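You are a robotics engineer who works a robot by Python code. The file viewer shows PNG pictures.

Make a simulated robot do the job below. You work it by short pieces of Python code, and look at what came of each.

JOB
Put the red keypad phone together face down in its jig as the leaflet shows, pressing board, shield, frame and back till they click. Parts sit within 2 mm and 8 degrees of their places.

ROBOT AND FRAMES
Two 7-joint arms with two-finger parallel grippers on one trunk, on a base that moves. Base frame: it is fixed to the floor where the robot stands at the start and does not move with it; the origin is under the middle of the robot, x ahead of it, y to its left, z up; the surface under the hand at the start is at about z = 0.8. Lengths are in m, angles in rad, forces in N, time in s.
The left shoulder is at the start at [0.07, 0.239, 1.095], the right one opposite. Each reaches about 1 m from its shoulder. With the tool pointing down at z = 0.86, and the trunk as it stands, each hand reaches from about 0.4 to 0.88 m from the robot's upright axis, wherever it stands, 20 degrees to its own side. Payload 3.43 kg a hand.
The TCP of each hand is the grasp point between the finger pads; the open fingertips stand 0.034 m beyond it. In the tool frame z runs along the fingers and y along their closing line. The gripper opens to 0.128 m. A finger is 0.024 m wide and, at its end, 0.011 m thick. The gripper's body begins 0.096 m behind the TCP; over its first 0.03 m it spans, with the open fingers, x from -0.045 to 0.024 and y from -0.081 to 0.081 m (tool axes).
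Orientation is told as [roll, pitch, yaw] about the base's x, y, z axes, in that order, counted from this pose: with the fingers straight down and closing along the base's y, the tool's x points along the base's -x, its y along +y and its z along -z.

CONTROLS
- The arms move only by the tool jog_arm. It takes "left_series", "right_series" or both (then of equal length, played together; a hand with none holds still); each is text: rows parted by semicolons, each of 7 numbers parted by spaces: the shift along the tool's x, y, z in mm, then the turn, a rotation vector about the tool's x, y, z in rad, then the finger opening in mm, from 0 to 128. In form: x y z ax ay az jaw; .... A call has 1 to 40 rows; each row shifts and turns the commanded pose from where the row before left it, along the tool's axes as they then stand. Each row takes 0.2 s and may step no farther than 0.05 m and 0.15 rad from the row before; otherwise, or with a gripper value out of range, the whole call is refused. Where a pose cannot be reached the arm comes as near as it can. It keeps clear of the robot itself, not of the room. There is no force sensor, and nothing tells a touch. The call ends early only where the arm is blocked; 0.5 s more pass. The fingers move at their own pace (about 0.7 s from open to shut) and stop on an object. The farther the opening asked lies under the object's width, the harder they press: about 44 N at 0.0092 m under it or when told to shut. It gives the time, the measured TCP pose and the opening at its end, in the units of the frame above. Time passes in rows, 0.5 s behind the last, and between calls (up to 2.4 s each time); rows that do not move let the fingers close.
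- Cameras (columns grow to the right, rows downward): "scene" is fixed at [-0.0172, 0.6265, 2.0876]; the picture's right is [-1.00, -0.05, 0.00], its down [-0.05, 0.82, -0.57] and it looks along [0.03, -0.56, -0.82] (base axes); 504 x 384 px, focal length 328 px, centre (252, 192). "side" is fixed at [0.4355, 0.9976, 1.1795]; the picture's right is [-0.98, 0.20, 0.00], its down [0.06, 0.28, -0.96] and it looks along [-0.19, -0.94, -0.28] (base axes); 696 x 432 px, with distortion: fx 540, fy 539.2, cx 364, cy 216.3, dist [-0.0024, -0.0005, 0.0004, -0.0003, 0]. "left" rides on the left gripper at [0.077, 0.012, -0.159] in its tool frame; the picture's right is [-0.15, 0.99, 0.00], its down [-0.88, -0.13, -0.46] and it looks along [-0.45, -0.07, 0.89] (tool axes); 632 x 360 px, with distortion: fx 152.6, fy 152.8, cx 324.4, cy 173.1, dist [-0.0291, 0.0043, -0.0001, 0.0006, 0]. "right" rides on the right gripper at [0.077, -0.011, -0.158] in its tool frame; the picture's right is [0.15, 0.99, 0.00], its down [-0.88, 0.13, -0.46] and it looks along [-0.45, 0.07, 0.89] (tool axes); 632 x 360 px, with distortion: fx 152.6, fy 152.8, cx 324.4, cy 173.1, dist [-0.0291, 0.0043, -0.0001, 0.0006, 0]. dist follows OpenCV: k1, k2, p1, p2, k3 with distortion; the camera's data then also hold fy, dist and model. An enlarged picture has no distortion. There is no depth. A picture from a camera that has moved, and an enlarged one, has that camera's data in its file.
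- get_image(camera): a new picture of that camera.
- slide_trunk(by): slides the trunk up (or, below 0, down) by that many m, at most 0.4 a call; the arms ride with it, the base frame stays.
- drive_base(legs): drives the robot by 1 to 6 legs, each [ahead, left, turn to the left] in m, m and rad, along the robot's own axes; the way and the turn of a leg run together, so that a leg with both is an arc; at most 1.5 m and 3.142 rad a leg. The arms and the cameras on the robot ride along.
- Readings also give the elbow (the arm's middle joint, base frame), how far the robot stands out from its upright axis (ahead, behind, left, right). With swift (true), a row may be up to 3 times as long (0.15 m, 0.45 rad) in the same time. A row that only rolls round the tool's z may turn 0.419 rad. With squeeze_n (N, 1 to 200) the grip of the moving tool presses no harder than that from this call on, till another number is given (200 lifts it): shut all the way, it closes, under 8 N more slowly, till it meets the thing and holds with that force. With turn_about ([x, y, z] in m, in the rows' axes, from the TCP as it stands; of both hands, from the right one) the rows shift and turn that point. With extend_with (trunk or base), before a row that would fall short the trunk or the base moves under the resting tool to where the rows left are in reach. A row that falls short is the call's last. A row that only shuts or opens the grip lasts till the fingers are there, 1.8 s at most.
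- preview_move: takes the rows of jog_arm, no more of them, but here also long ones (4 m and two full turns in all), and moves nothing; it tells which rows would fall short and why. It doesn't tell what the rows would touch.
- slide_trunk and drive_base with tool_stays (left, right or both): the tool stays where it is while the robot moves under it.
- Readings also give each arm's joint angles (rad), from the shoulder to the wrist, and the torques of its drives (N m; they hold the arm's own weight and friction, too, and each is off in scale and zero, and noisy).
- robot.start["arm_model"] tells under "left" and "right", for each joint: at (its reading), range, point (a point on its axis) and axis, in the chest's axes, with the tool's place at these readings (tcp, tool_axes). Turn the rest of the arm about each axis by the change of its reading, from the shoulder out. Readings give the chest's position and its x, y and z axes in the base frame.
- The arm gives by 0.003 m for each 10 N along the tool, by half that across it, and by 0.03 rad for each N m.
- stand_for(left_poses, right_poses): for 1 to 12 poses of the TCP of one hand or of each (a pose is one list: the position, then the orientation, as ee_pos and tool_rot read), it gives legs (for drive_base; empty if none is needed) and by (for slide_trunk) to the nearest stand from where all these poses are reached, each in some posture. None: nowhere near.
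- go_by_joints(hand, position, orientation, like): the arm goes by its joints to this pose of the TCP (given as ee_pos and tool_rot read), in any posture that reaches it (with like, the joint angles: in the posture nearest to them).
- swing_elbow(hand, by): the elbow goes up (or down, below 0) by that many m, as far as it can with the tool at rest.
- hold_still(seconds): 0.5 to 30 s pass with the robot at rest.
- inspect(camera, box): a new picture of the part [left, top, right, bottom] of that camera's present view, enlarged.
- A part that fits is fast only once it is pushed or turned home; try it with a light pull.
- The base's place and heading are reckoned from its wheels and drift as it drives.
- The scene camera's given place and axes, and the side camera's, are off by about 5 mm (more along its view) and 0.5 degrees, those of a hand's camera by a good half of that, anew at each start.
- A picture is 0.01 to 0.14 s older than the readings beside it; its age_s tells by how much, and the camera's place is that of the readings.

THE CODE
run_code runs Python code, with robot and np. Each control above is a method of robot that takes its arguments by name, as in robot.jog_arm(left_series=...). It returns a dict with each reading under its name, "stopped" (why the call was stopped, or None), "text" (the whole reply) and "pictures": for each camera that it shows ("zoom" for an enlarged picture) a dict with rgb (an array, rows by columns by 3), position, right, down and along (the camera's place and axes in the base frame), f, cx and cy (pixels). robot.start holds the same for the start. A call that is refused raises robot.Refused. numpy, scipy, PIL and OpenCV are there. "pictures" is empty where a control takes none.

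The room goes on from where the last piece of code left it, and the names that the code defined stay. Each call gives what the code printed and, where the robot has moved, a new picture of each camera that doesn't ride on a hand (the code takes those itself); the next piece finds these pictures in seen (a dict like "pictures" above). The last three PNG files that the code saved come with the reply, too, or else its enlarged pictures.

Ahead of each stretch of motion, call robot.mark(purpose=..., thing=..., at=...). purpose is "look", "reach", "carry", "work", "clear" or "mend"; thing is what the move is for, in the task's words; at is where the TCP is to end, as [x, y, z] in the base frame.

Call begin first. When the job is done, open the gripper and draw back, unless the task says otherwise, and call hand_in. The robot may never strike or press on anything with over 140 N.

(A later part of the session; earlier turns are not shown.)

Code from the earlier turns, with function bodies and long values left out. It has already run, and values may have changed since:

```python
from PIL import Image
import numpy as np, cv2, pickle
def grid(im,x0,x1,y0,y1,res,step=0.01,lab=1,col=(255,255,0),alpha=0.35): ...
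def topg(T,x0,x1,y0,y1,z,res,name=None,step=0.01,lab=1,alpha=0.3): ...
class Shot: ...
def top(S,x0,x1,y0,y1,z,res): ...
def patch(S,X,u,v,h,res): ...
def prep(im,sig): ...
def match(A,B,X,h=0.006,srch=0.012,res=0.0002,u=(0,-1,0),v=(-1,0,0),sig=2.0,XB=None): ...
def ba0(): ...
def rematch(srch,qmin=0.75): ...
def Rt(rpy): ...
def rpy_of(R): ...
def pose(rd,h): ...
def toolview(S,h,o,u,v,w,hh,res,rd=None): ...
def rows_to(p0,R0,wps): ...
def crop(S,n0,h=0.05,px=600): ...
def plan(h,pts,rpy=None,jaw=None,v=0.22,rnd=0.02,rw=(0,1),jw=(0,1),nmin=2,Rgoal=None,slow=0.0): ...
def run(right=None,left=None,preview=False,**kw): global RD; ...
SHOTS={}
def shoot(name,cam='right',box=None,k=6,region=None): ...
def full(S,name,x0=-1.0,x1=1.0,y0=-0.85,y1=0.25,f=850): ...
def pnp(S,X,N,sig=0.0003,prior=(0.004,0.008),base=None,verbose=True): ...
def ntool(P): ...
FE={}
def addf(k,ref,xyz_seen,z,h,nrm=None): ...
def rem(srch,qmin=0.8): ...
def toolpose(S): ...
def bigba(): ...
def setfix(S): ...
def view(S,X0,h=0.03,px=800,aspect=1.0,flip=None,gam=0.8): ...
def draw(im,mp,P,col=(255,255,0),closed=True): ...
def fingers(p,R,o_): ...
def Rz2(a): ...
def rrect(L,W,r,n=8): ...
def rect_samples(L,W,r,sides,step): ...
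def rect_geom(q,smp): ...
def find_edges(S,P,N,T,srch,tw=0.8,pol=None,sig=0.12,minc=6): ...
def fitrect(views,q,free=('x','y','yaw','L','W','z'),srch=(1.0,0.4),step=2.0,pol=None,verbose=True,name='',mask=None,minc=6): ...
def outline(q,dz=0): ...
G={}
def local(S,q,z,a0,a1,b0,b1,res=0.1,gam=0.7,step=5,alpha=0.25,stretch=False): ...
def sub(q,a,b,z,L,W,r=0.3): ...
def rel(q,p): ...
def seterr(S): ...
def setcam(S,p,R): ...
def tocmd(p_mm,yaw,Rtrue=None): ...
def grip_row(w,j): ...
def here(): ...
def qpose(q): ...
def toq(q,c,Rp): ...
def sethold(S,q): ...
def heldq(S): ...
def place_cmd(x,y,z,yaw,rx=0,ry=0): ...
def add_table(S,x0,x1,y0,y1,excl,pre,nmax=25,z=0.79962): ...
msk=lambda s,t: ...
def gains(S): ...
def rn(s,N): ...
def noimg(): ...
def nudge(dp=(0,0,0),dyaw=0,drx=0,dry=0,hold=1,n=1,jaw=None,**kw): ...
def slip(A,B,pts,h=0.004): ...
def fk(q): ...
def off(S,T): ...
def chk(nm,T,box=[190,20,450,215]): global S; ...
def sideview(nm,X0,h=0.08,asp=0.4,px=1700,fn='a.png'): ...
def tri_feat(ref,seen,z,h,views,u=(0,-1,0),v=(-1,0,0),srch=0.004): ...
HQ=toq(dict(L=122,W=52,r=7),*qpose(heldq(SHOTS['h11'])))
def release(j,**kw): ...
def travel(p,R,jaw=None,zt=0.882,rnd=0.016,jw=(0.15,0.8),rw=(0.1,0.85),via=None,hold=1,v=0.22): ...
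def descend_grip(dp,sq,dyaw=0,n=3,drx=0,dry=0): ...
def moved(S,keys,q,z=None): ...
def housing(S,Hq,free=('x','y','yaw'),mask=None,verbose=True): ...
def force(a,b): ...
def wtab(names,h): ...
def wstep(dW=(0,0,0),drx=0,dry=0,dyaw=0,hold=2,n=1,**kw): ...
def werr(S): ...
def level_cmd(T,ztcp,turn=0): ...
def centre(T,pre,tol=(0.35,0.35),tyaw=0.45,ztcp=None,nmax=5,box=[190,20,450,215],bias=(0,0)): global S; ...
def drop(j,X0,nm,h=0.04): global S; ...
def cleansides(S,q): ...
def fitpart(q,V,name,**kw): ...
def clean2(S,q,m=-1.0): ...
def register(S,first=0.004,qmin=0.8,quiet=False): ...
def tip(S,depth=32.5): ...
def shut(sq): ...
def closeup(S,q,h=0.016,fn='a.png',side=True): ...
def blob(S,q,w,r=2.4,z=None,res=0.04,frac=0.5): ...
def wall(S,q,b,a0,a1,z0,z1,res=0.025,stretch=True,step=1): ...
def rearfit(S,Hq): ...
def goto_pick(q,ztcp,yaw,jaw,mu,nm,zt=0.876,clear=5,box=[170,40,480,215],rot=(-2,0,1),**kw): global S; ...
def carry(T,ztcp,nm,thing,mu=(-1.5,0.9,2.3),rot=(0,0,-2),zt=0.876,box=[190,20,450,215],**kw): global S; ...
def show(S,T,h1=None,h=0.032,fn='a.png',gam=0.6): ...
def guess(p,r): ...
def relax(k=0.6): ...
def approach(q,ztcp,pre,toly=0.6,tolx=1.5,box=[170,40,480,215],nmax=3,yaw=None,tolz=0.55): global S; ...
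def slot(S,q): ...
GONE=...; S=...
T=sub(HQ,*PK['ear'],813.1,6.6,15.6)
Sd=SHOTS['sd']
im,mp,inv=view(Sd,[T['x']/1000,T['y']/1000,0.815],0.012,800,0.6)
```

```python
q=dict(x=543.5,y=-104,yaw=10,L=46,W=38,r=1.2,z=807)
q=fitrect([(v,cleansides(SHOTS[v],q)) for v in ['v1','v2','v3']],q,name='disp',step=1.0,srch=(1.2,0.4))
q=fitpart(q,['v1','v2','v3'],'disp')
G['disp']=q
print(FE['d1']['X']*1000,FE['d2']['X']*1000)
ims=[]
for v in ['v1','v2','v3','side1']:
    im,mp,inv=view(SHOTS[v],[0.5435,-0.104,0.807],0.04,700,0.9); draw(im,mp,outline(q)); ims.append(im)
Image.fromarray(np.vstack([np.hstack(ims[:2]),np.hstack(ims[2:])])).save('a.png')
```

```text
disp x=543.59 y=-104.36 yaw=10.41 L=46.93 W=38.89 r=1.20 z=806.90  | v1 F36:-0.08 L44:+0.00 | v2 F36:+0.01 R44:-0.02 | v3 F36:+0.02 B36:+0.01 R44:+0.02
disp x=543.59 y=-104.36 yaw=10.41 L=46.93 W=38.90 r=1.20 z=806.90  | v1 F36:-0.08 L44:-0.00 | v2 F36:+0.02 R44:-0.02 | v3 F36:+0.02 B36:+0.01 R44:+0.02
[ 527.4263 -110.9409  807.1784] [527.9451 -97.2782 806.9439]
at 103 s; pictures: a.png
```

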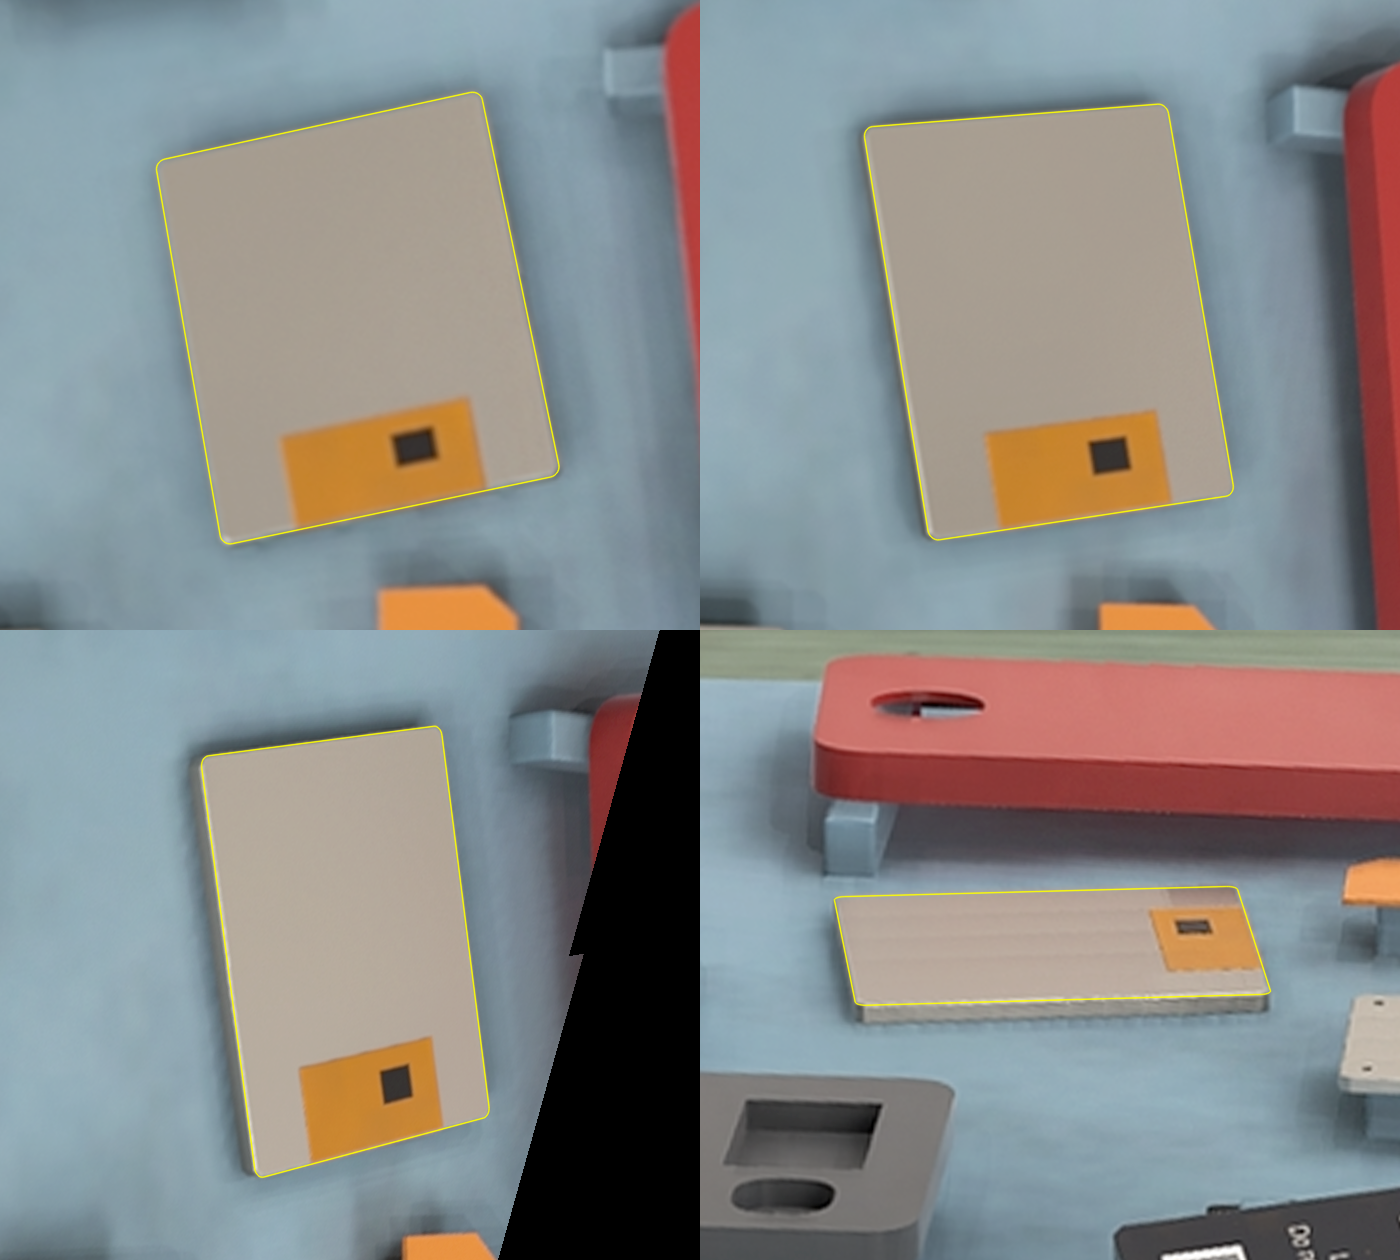

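```python
for nm in ['m_rel','k_rel','l_rel','t_rel']: print(nm,np.round(SHOTS[nm].t*1000))
a=local(SHOTS['l_rel'],HQ,815.3,-8,62,-28,28,res=0.07,gam=0.55,alpha=0.15)
b=local(SHOTS['v3'],G['hous'],816.3,-8,62,-28,28,res=0.07,gam=0.55,alpha=0.15)
Image.fromarray(np.hstack([a,b])).save('a.png')
```

```text
m_rel [ 417. -314. 1022.]
k_rel [ 445. -321. 1021.]
l_rel [ 498. -323. 1022.]
t_rel [ 526. -338. 1022.]
at 103 s; pictures: a.png
```

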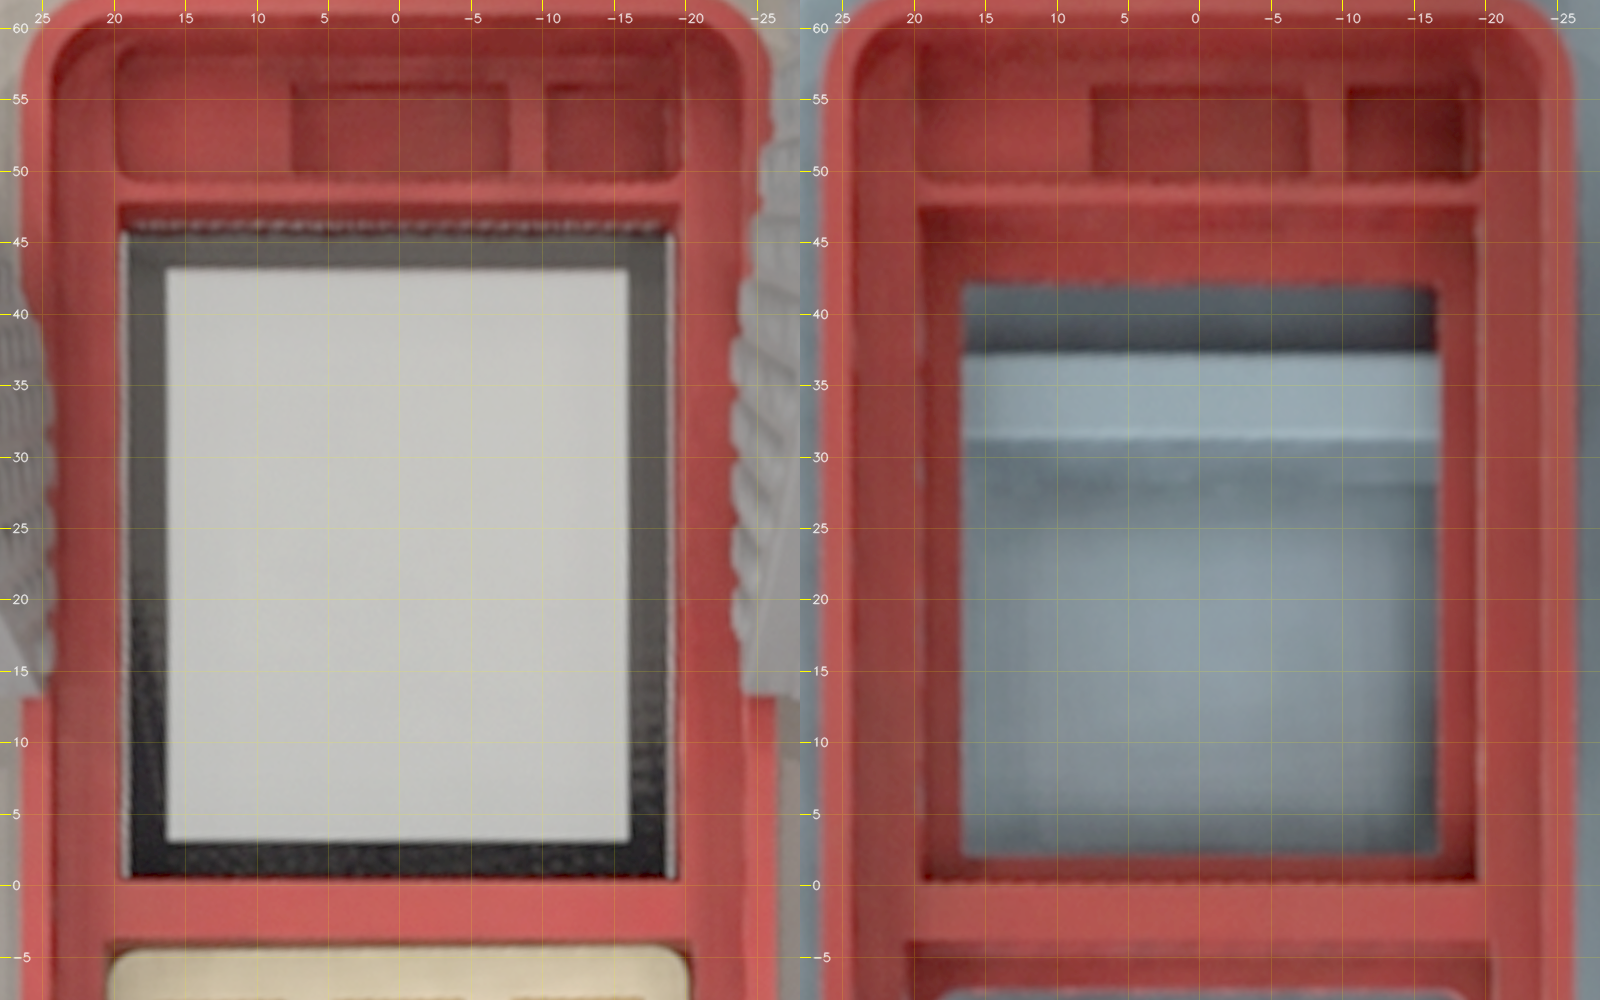

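```python
P0=sub(HQ,24,0,815.3,47.4,39.4,1.0)
for nm in ['m_rel','k_rel','l_rel']:
    Sx=SHOTS[nm]; h,xb=housing(Sx,HQ,verbose=False); print(nm,rel(HQ,h),xb)
q=fitrect([('l_rel','FB'),('m_rel','FB'),('k_rel','FB')],P0,free=('x','L','z'),pol=(1,0,0),srch=(0.8,0.4),name='pocket',step=1.5); print(rel(HQ,q))
for nm in ['m_rel','k_rel','l_rel']:
    q=fitrect([(nm,'FB')],P0,free=('x','L'),pol=(1,0,0),srch=(0.8,0.4),name='pocket',step=1.5); print(rel(HQ,q))
q=fitrect([('l_rel','LR'),('m_rel','LR'),('k_rel','LR')],P0,free=('y','W'),pol=(1,0,0),srch=(0.6,0.3),name='pocket',step=1.5); print(rel(HQ,q))
# lens window as it lies
for nm in ['l_rel','k_rel','m_rel'][:1]:
    q=fitrect([(nm,'FBLR')],sub(HQ,24,0,812.6,40,32,0.2),free=('x','y','L','W','yaw'),pol=(-1,-1,-1),srch=(1.0,0.4),name='window',step=1.5); print(rel(HQ,q))
q=fitrect([('l_hov','FBLR')],dict(G['lens'],L=40,W=32,r=.2),free=('x','y','L','W','yaw'),pol=(-1,-1,-1),srch=(1.0,0.4),name='window on mat',step=1.5); print(rel(G['lens'],q))
```

```text
m_rel [  0.     0.02   0.    -0.13 122.    52.  ] 549.847261041706
k_rel [ -0.     0.24   0.     0.17 122.    52.  ] 549.9091794387062
l_rel [  0.    -0.05   0.    -0.03 122.    52.  ] 549.9287180403652
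pocket x=573.82 y=-313.75 yaw=0.55 z=815.36 L=47.44 W=39.40 r=1.00  | l_rel F25:+0.02 B25:+0.02 | m_rel B11:-0.03 | k_rel F25:-0.03 B25:-0.01
[24.08 -0.   -3.49  0.   47.44 39.4 ]
pocket x=573.85 y=-313.75 yaw=0.55 z=815.30 L=47.34 W=39.40 r=1.00  | m_rel B11:+0.00
[24.11 -0.   -3.55  0.   47.34 39.4 ]
pocket x=573.84 y=-313.75 yaw=0.55 z=815.30 L=47.41 W=39.40 r=1.00  | k_rel F25:+0.00 B25:+0.00
[24.11 -0.   -3.55  0.   47.41 39.4 ]
pocket x=573.85 y=-313.75 yaw=0.55 z=815.30 L=47.50 W=39.40 r=1.00  | l_rel F25:-0.01 B25:+0.00
[24.11 -0.   -3.55  0.   47.5  39.4 ]
pocket x=573.74 y=-313.49 yaw=0.55 z=815.30 L=47.40 W=39.82 r=1.00  | l_rel L16:-0.18 R30:+0.00 | m_rel L13:+0.22 | k_rel L30:+0.02
[24.    0.26 -3.55  0.   47.4  39.82]
window x=573.82 y=-313.49 yaw=0.57 z=812.60 L=40.45 W=32.62 r=0.20  | l_rel F22:+0.00 B22:-0.00 L27:+0.00 R27:-0.00
[24.08  0.26 -6.25  0.02 40.45 32.62]
window on mat x=495.62 y=148.25 yaw=0.61 L=40.47 W=32.63 z=812.40 r=0.20  | l_hov F22:-0.00 B22:-0.00 L27:+0.00 R27:+0.00
[ 0.03 -0.03  0.    0.11 40.47 32.63]
at 103 s; pictures: none, as the robot has not moved
```

```python
PKD=dict(x=573.82,y=-313.72,yaw=0.55,z=815.3,L=47.5,W=39.5,r=1)
q=G['disp']
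robot.mark(purpose='reach',thing='display',at=[q['x']/1000,q['y']/1000,0.8394])
goto_pick(q,839.4,q['yaw'],46,(-0.9,1.0,1.5),'d_hov',clear=4.5,box=[170,20,480,215])
print(tip(S)); q2=fitpart(q,['v1','v2','v3','d_hov'],'disp'); closeup(S,q,h=0.05)
```

```text
t=105.7 n=13 cmd [ 544.49 -105.36  842.4 ] read-cmd [-0.79  2.26  1.3 ] rot [-2.  -0.   2.2] open 45.6 stopped None
d_hov n 28 median 0.080 bad [] edges {'rh1': (8, 0.23), 'mat': (42, 0.07), 'pw': (6, 0.04), 'rd1': (12, 0.03), 'rk1': (9, 0.03), 'rk2': (10, 0.04)}
d_hov tool [ 543.4  -103.35  843.63] rpy deg [-0.01 -0.08 10.47] err [-1.09  2.01  1.23] [-1.9 -1.4  2. ]
(array([ 543.4445, -103.345 ,  811.1311]), np.float64(843.631049221607))
disp x=543.60 y=-104.37 yaw=10.39 L=46.94 W=38.86 r=1.20 z=806.92  | v1 F36:-0.10 L44:+0.02 | v2 F36:-0.00 R44:-0.03 | v3 F36:+0.01 B36:+0.01 R44:+0.01 | d_hov F36:+0.07 L44:-0.02 R44:+0.02
at 106 s; pictures: scene, side, a.png
```

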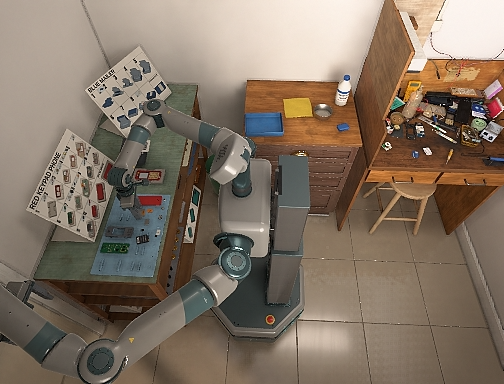

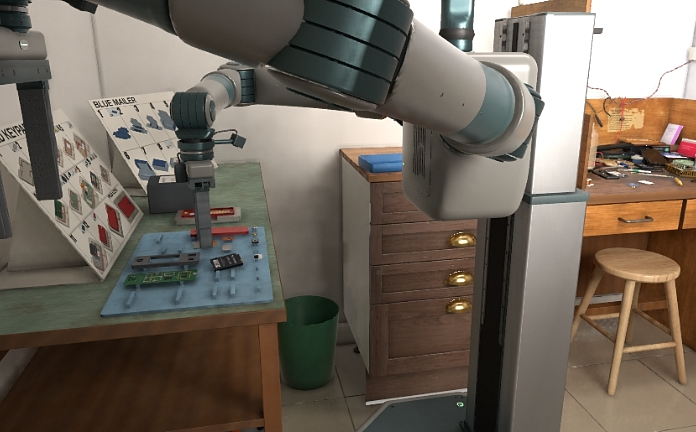

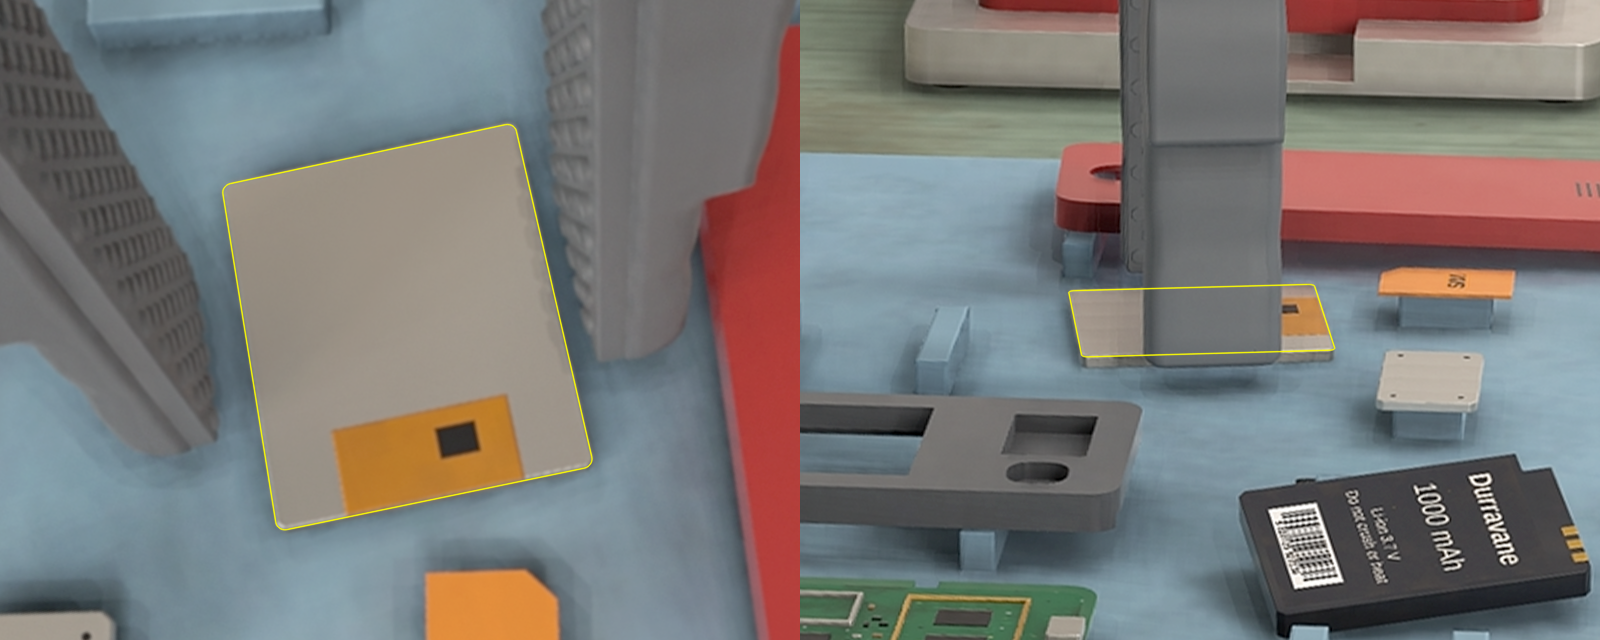

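```python
G['disp']=q=q2
ok=approach(q,839.45,'d_a',toly=0.9,tolx=1.5,tolz=0.45,nmax=2,box=[170,20,480,215]); print(ok)
closeup(S,q,h=0.04)
```

```text
to go (tool x,y) [ 0.03 -1.03] z -4.18 yaw 0.00
t=107.0 n=6 cmd [ 544.53 -105.77  838.11] read-cmd [0.07 2.67 1.49] rot [-2.  -0.   2.2] open 45.6 stopped None
d_a0 n 28 median 0.079 bad [] edges {'rh1': (4, 0.22), 'mat': (41, 0.08), 'pw': (6, 0.03), 'rd1': (12, 0.07), 'rk1': (9, 0.01), 'rk2': (11, 0.05), 'rb': (3, 0.17)}
d_a0 tool [ 543.54 -103.68  839.93] rpy deg [-0.04 -0.11 10.48] err [-0.99  2.09  1.82] [-2.3 -2.   2.2]
   to go (tool x,y) [ 0.13 -0.66] z -0.48 yaw 0.00
t=107.9 n=4 cmd [ 544.53 -105.77  837.63] read-cmd [0.07 2.57 1.97] rot [-2.  -0.   2.2] open 45.6 stopped None
d_a1 n 28 median 0.069 bad [] edges {'rh1': (4, 0.22), 'mat': (41, 0.07), 'pw': (6, 0.04), 'rd1': (12, 0.03), 'rk1': (9, 0.02), 'rk2': (10, 0.04), 'rb': (3, 0.27)}
d_a1 tool [ 543.72 -103.97  839.7 ] rpy deg [-0.02 -0.08 10.46] err [-0.81  1.81  2.07] [-2.1 -1.5  1.9]
   to go (tool x,y) [ 0.24 -0.36] z -0.25 yaw 0.00
True
at 108 s; pictures: scene, side, a.png
```

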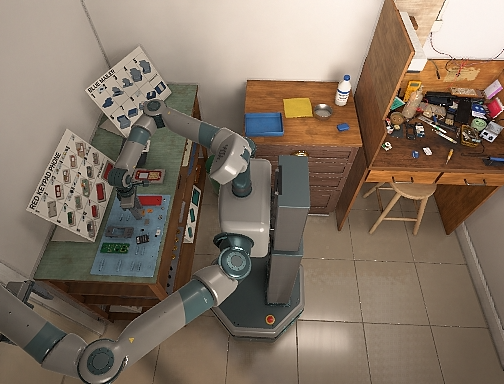

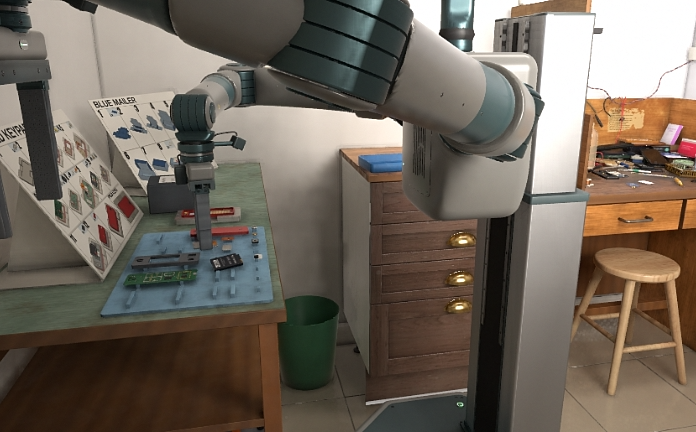

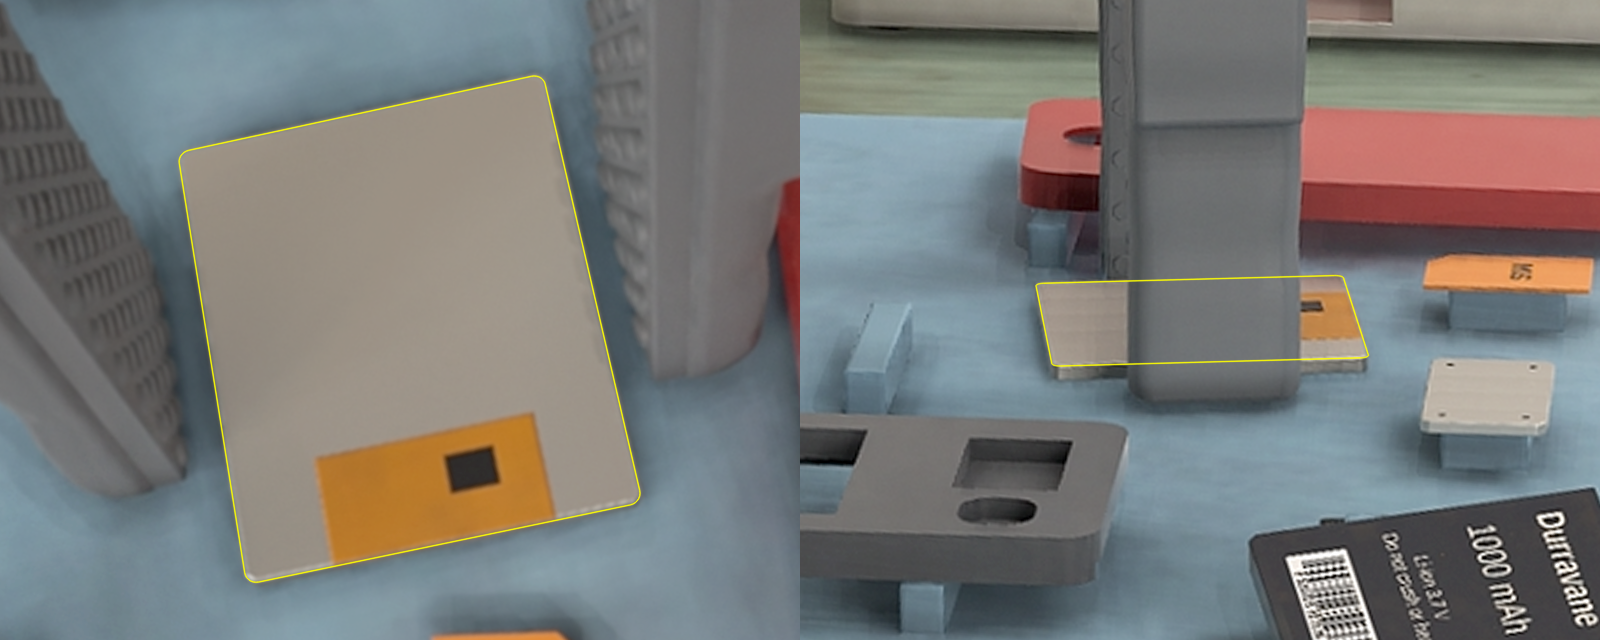

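```python
shut(3)
GONE|={'d1','d2'}
S=shoot('d_grip',box=[170,20,480,215]); register(S,0.003)
qg=fitrect([(S,'FLR')],q,free=('x','y','yaw'),srch=(0.8,0.35),step=1.0,name='grip',mask=lambda s,t: s=='F' or t>0 and s=='R' and abs(t)>18 or abs(t)>17); print(rel(q,qg))
print(moved(S,['d1','d2'],q))
closeup(S,q,h=0.04)
```

```text
t=109.3 n=1 cmd [ 544.53 -105.77  837.63] read-cmd [0.17 2.67 1.77] rot [-3.5  2.8  1.3] open 38.6 stopped None
d_grip n 26 median 0.078 bad [] edges {'rh1': (4, 0.2), 'mat': (41, 0.07), 'pw': (6, 0.03), 'rd1': (12, 0.05), 'rk1': (9, 0.02), 'rk2': (11, 0.05), 'rb': (1, 0.14)}
d_grip tool [ 543.78 -103.77  839.52] rpy deg [-0.12  0.1  10.45] err [-0.75  2.    1.89] [-4.3  1.4  1.7]
grip x=543.76 y=-103.82 yaw=10.52 L=46.94 W=38.86 r=1.20 z=806.92  | d_grip F36:+0.00 L10:+0.04 R10:+0.13
[ 0.26  0.51  0.    0.13 46.94 38.86]
moved 2 [0.11 0.6 ] deg 0.06 scale 1.0074
{'x': np.float64(543.7038557899822), 'y': np.float64(-103.76654347808463), 'yaw': np.float64(10.444111590134844), 'L': 46.94033742629661, 'W': 38.86315429052329, 'r': 1.2, 'z': 806.9221338736253}
at 109 s; pictures: scene, side, a.png
```

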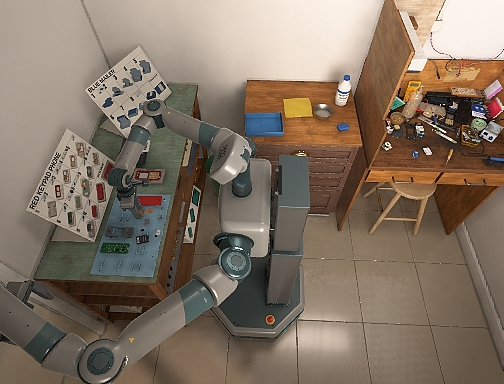

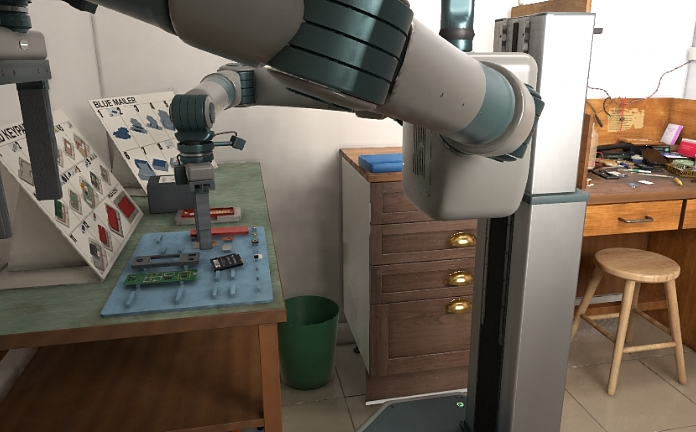

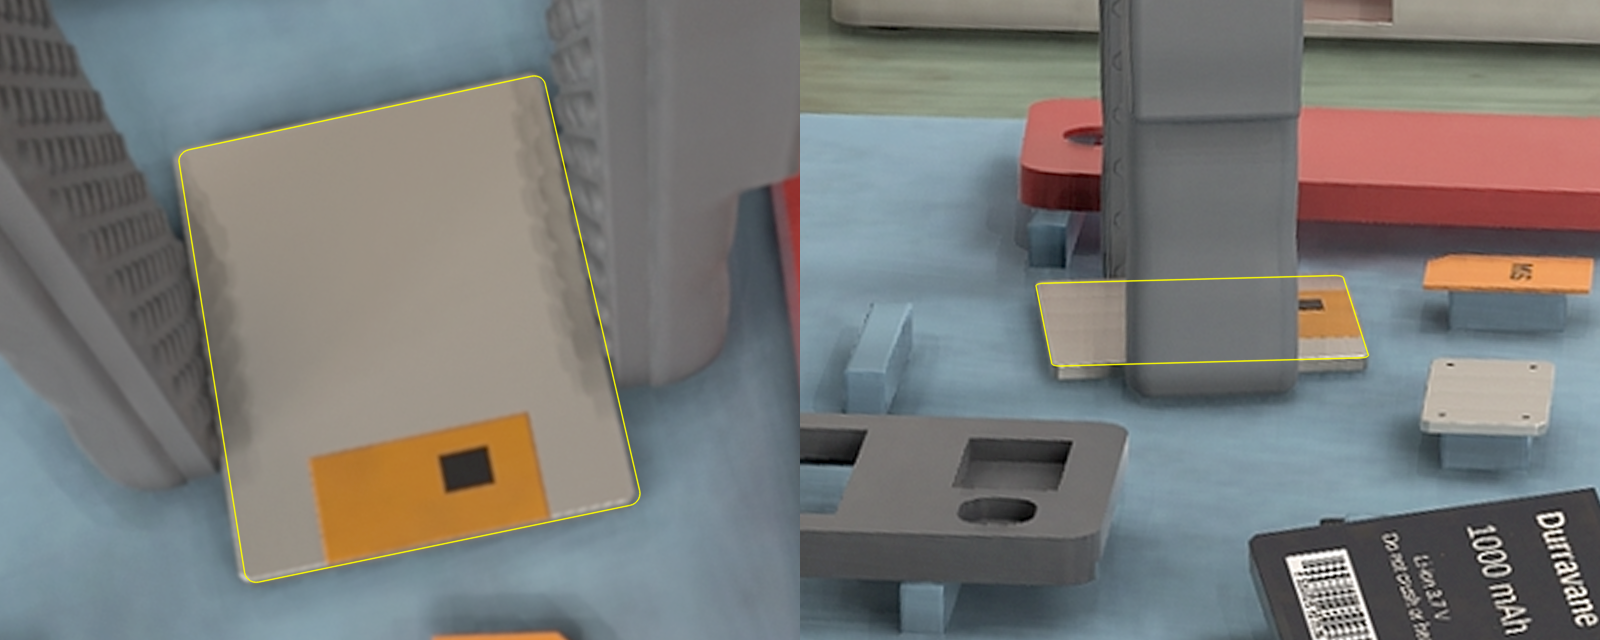

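```python
mk=lambda s,t: s=='F' or abs(t)>17
qg=fitrect([(S,'FLR')],dict(qg,z=807.3),free=('x','y','yaw'),srch=(0.8,0.35),step=1.0,name='grip',mask=mk); print(rel(q,qg))
sethold(S,qg); Sg=S
T=dict(PKD)
carry(T,854.7,'d_h1','display',mu=(-1.3,1.2,2.2))
h1,xb=housing(S,HQ)
off(S,T); print(slip(Sg,S,[(-17,-3,0),(-14,9,0),(22,18,0),(22,-18,0)])); show(S,T,h1,h=0.045)
Sd,im,mp,_=sideview('sd',[0.574,-0.314,0.819],h=0.045,fn='b.png'); draw(im,mp,outline(heldq(S)),(0,255,255)); Image.fromarray(im).save('b.png')
```

```text
grip x=543.58 y=-103.88 yaw=10.45 L=46.94 W=38.86 r=1.20 z=807.30  | d_grip F36:+0.00 L10:+0.01 R10:+0.09
[ 0.07  0.49  0.38  0.07 46.94 38.86]
in hand [ 0.16 -0.   32.22] [ 0.12 -0.1   0.  ]
t=112.0 n=13 cmd [ 575.28 -314.92  852.5 ] read-cmd [0.72 0.32 0.9 ] rot [-2.  -0.   2.4] open 38.6 stopped None
d_h1 n 19 median 0.081 bad [] edges {'jig': (39, 0.03), 'rb': (18, 0.02), 'rd2': (2, 0.07), 'mat': (1, 0.02)}
d_h1 tool [ 576.17 -314.51  854.15] rpy deg [-0.04 -0.04  0.74] err [0.88 0.41 1.65] [-0.6 -0.7  1.4]
housing L=122.07 W=52.10 r=7.00 x=549.73 y=-314.10 z=818.85 rx=0.00 ry=0.00 yaw=0.42  | d_h1 F19:+0.00 L43:-0.00 R37:-0.03
   x from the inner back edge 549.93
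   offset a 2.20 b -0.83 z 821.93 yaw 0.19 tilt 0.08 -0.14
[[-0.05, -0.04, 0.99], [-0.05, -0.05, 0.98], [0.15, 0.2, 0.72], [0.11, 0.06, 0.72]]
at 112 s; pictures: scene, side, a.png, b.png
```

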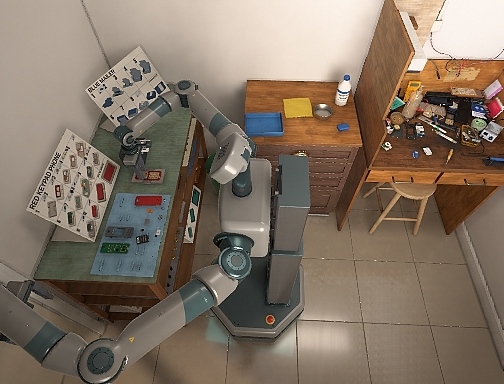

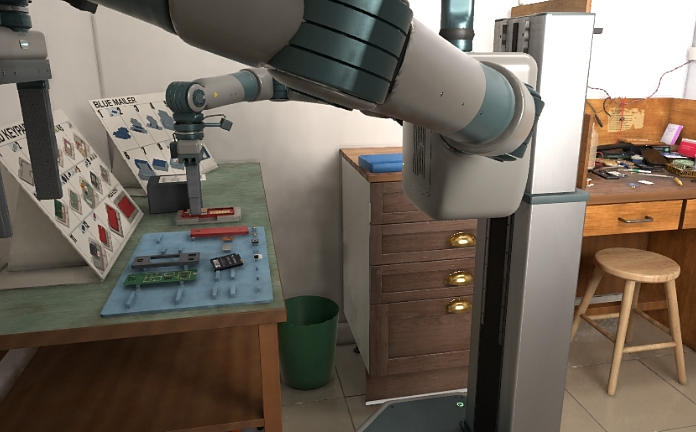

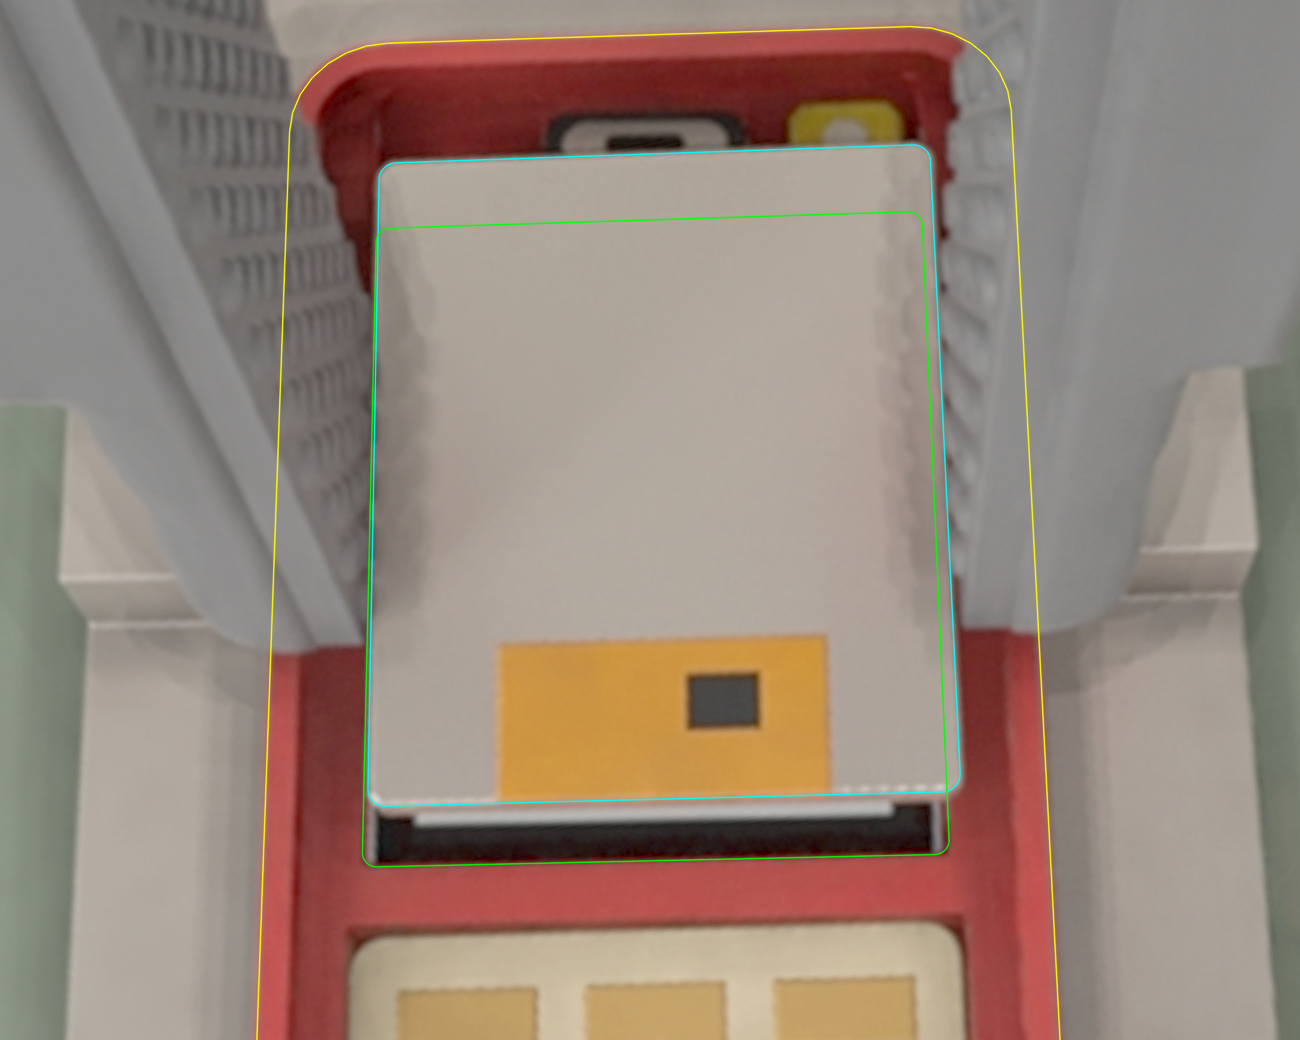

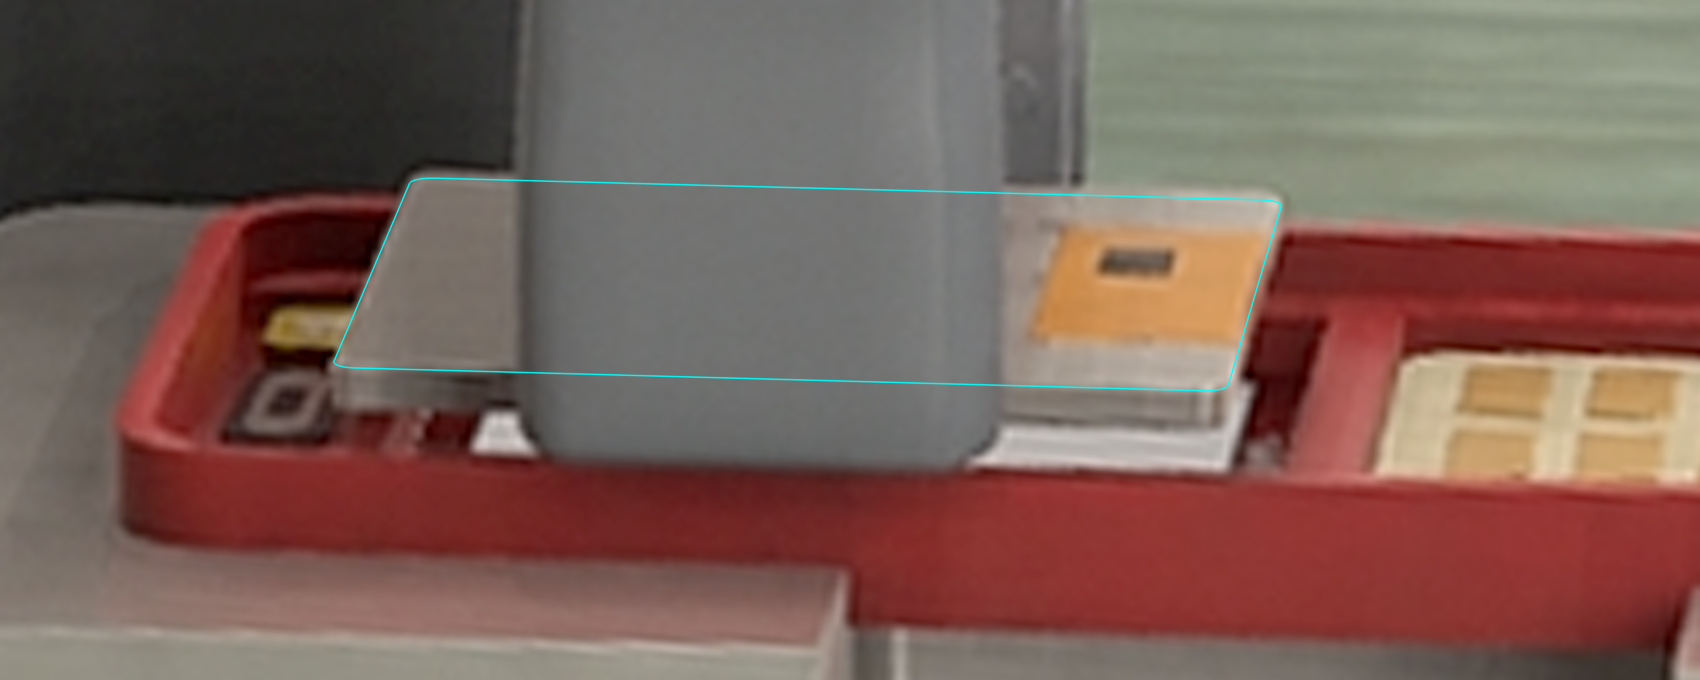

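```python
def hfit(S,verbose=False,mask=None):
    h,xb=housing(S,HQ,verbose=verbose,mask=mask); 
    print('   housing %.2f (%.2f) %.2f yaw %.2f'%(h['x'],xb-0.15,h['y'],h['yaw'])); return dict(h,x=(h['x']+xb-0.15)/2)
def dchk(nm):
    global S,h1,T
    S=shoot(nm,box=[190,20,450,215]); register(S,0.0025); h1=hfit(S); T=sub(h1,24.07,0,815.3,47.5,39.5,1); return off(S,T)
nudge((-0.9,0.1,0.1),hold=4); dchk('d_h2'); noimg()
```

```text
t=113.1 n=5 cmd [ 574.38 -314.82  852.6 ] read-cmd [0.62 0.12 1.3 ] rot [0.  0.  2.4] open 38.6 stopped None
d_h2 n 19 median 0.081 bad [] edges {'jig': (38, 0.04), 'rb': (18, 0.02), 'rd2': (3, 0.04), 'mat': (1, 0.02)}
d_h2 tool [ 575.07 -314.47  854.3 ] rpy deg [-0.04 -0.04  0.74] err [0.68 0.35 1.7 ] [-0.7 -0.8  1.4]
   housing 549.77 (549.76) -314.07 yaw 0.46
   offset a 1.09 b -0.62 z 822.08 yaw 0.29 tilt 0.08 -0.14
at 113 s; pictures: scene, side, _.png
```

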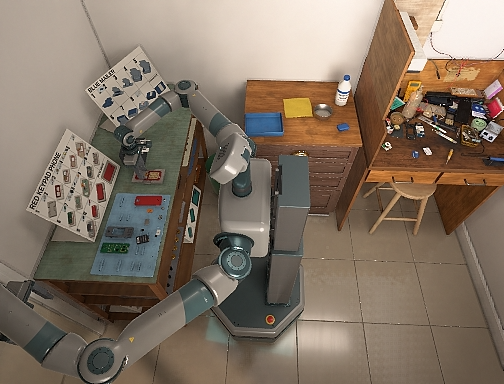

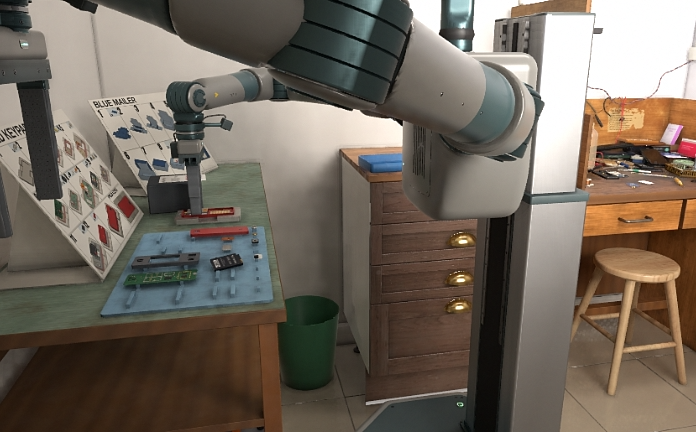

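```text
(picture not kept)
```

```python
nudge((-0.9,0.55,0.1),hold=4); dchk('d_h3'); noimg()
```

```text
t=114.2 n=5 cmd [ 573.48 -314.27  852.7 ] read-cmd [0.42 0.57 1.4 ] rot [0.  0.  2.4] open 38.6 stopped None
d_h3 n 19 median 0.054 bad [] edges {'jig': (38, 0.03), 'rb': (19, 0.02), 'rd2': (3, 0.05), 'mat': (1, 0.01)}
d_h3 tool [ 574.02 -313.5   854.38] rpy deg [-0.03 -0.02  0.75] err [0.53 0.77 1.68] [-0.5 -0.4  1.5]
   housing 549.75 (549.78) -314.08 yaw 0.45
   offset a 0.04 b 0.37 z 822.16 yaw 0.29 tilt 0.09 -0.12
at 114 s; pictures: scene, side, _.png
```

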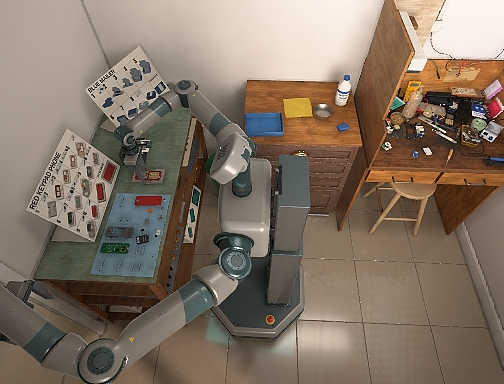

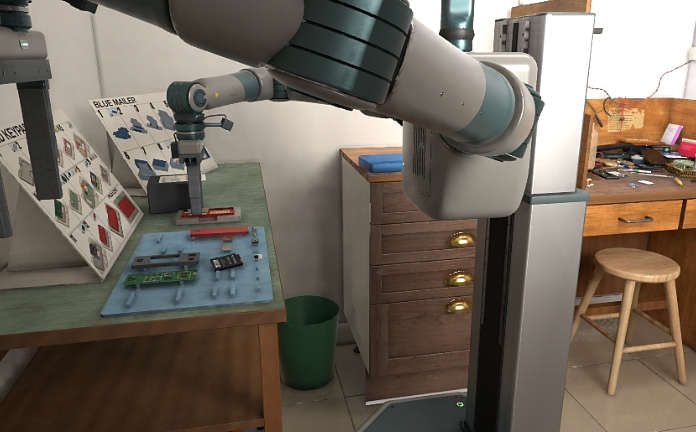

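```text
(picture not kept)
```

```python
nudge((0,0,0),drx=-0.5,hold=4); dchk('d_h4'); noimg()
```

```text
t=115.3 n=5 cmd [ 573.48 -314.27  852.7 ] read-cmd [-0.78  0.87  2.3 ] rot [-1.3  3.9  1.4] open 38.6 stopped None
d_h4 n 20 median 0.067 bad ['u8'] edges {'jig': (38, 0.03), 'rb': (20, 0.03), 'rd2': (3, 0.05), 'mat': (1, 0.04)}
d_h4 tool [ 572.77 -313.22  854.48] rpy deg [-0.56 -0.01  0.75] err [-0.71  1.05  1.78] [-1.  -0.3  1.5]
   housing 549.73 (549.75) -314.09 yaw 0.42
   offset a -1.19 b 0.38 z 822.27 yaw 0.33 tilt -0.44 -0.11
at 115 s; pictures: scene, side, _.png
```

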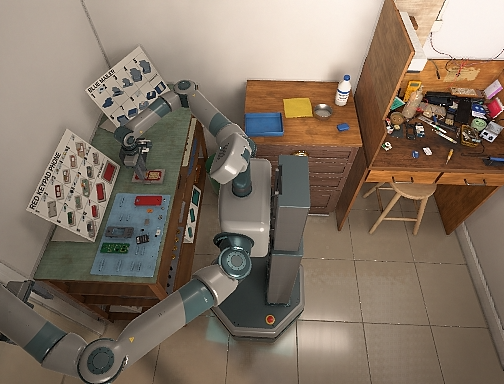

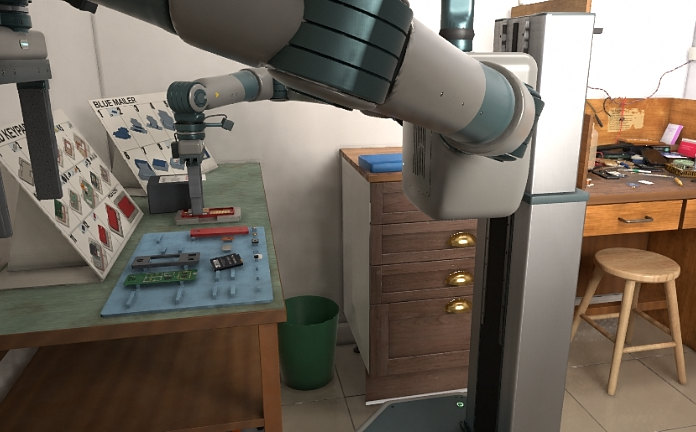

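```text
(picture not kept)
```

```python
nudge((0.85,-0.25,0),hold=4); dchk('d_h5'); noimg()
```

```text
t=116.4 n=5 cmd [ 574.33 -314.52  852.7 ] read-cmd [-1.53  1.12  2.3 ] rot [-1.3  3.9  1.4] open 38.6 stopped None
d_h5 n 20 median 0.058 bad ['u8'] edges {'jig': (38, 0.03), 'rb': (20, 0.03), 'rd2': (3, 0.02), 'mat': (1, 0.04)}
d_h5 tool [ 572.83 -313.19  854.46] rpy deg [-0.55 -0.01  0.75] err [-1.51  1.33  1.76] [-0.9 -0.3  1.4]
   housing 549.74 (549.75) -314.07 yaw 0.44
   offset a -1.14 b 0.39 z 822.25 yaw 0.31 tilt -0.43 -0.11
at 116 s; pictures: scene, side, _.png
```

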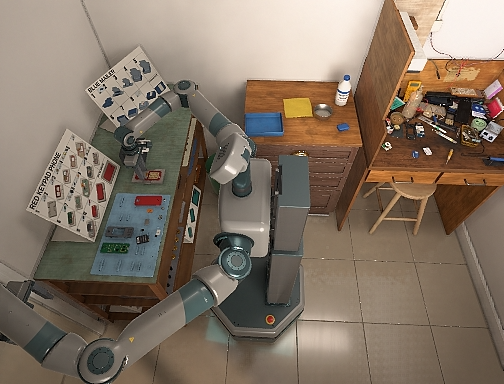

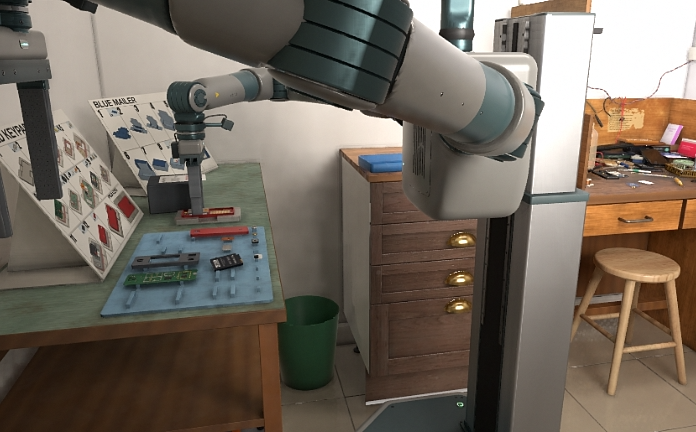

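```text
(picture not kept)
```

```python
nudge((0.6,-0.1,0),hold=4); dchk('d_h6'); noimg()
```

```text
t=117.5 n=5 cmd [ 574.93 -314.62  852.7 ] read-cmd [-0.83  2.12  1.1 ] rot [-1.3  3.9  1.4] open 38.6 stopped None
d_h6 n 19 median 0.055 bad [] edges {'jig': (38, 0.04), 'rb': (18, 0.02), 'rd2': (3, 0.04), 'mat': (1, 0.02)}
d_h6 tool [ 573.82 -313.08  854.51] rpy deg [-0.54  0.01  0.76] err [-1.12  1.54  1.81] [-0.7  0.1  1.6]
   housing 549.75 (549.78) -314.05 yaw 0.48
   offset a -0.18 b 0.46 z 822.29 yaw 0.28 tilt -0.43 -0.09
at 118 s; pictures: scene, side, _.png
```

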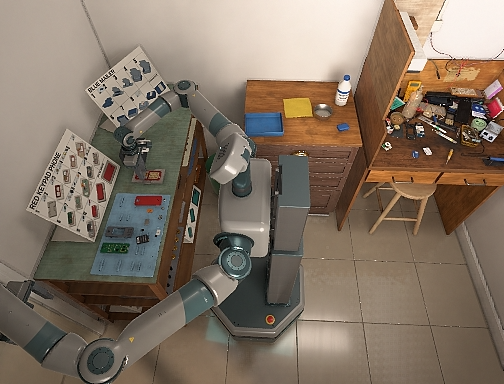

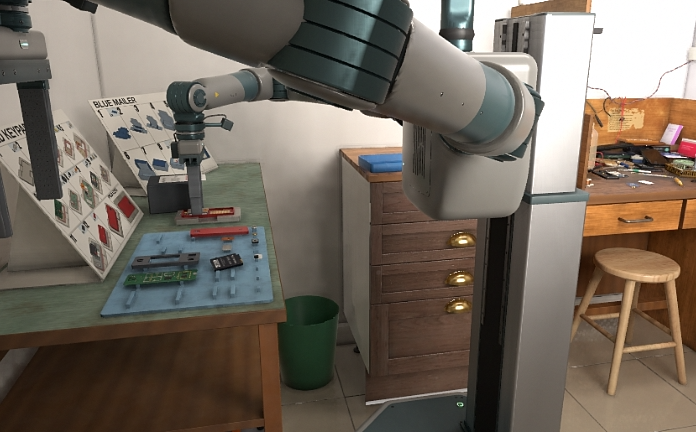

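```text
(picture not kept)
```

```python
nudge((0,0,0),drx=-0.5,hold=4); dchk('d_h7'); noimg()
```

```text
t=118.6 n=5 cmd [ 574.93 -314.62  852.7 ] read-cmd [-2.23  0.82  1.7 ] rot [-3.6  0.8  1.4] open 38.6 stopped None
d_h7 n 20 median 0.055 bad [] edges {'jig': (38, 0.03), 'rb': (18, 0.02), 'rd2': (2, 0.03), 'mat': (1, 0.01)}
d_h7 tool [ 573.77 -313.78  854.61] rpy deg [-1.07  0.05  0.75] err [-1.17  0.84  1.91] [-1.2  0.7  1.5]
   housing 549.75 (549.77) -314.06 yaw 0.43
   offset a -0.25 b -0.50 z 822.39 yaw 0.33 tilt -0.95 -0.05
at 119 s; pictures: scene, side, _.png
```

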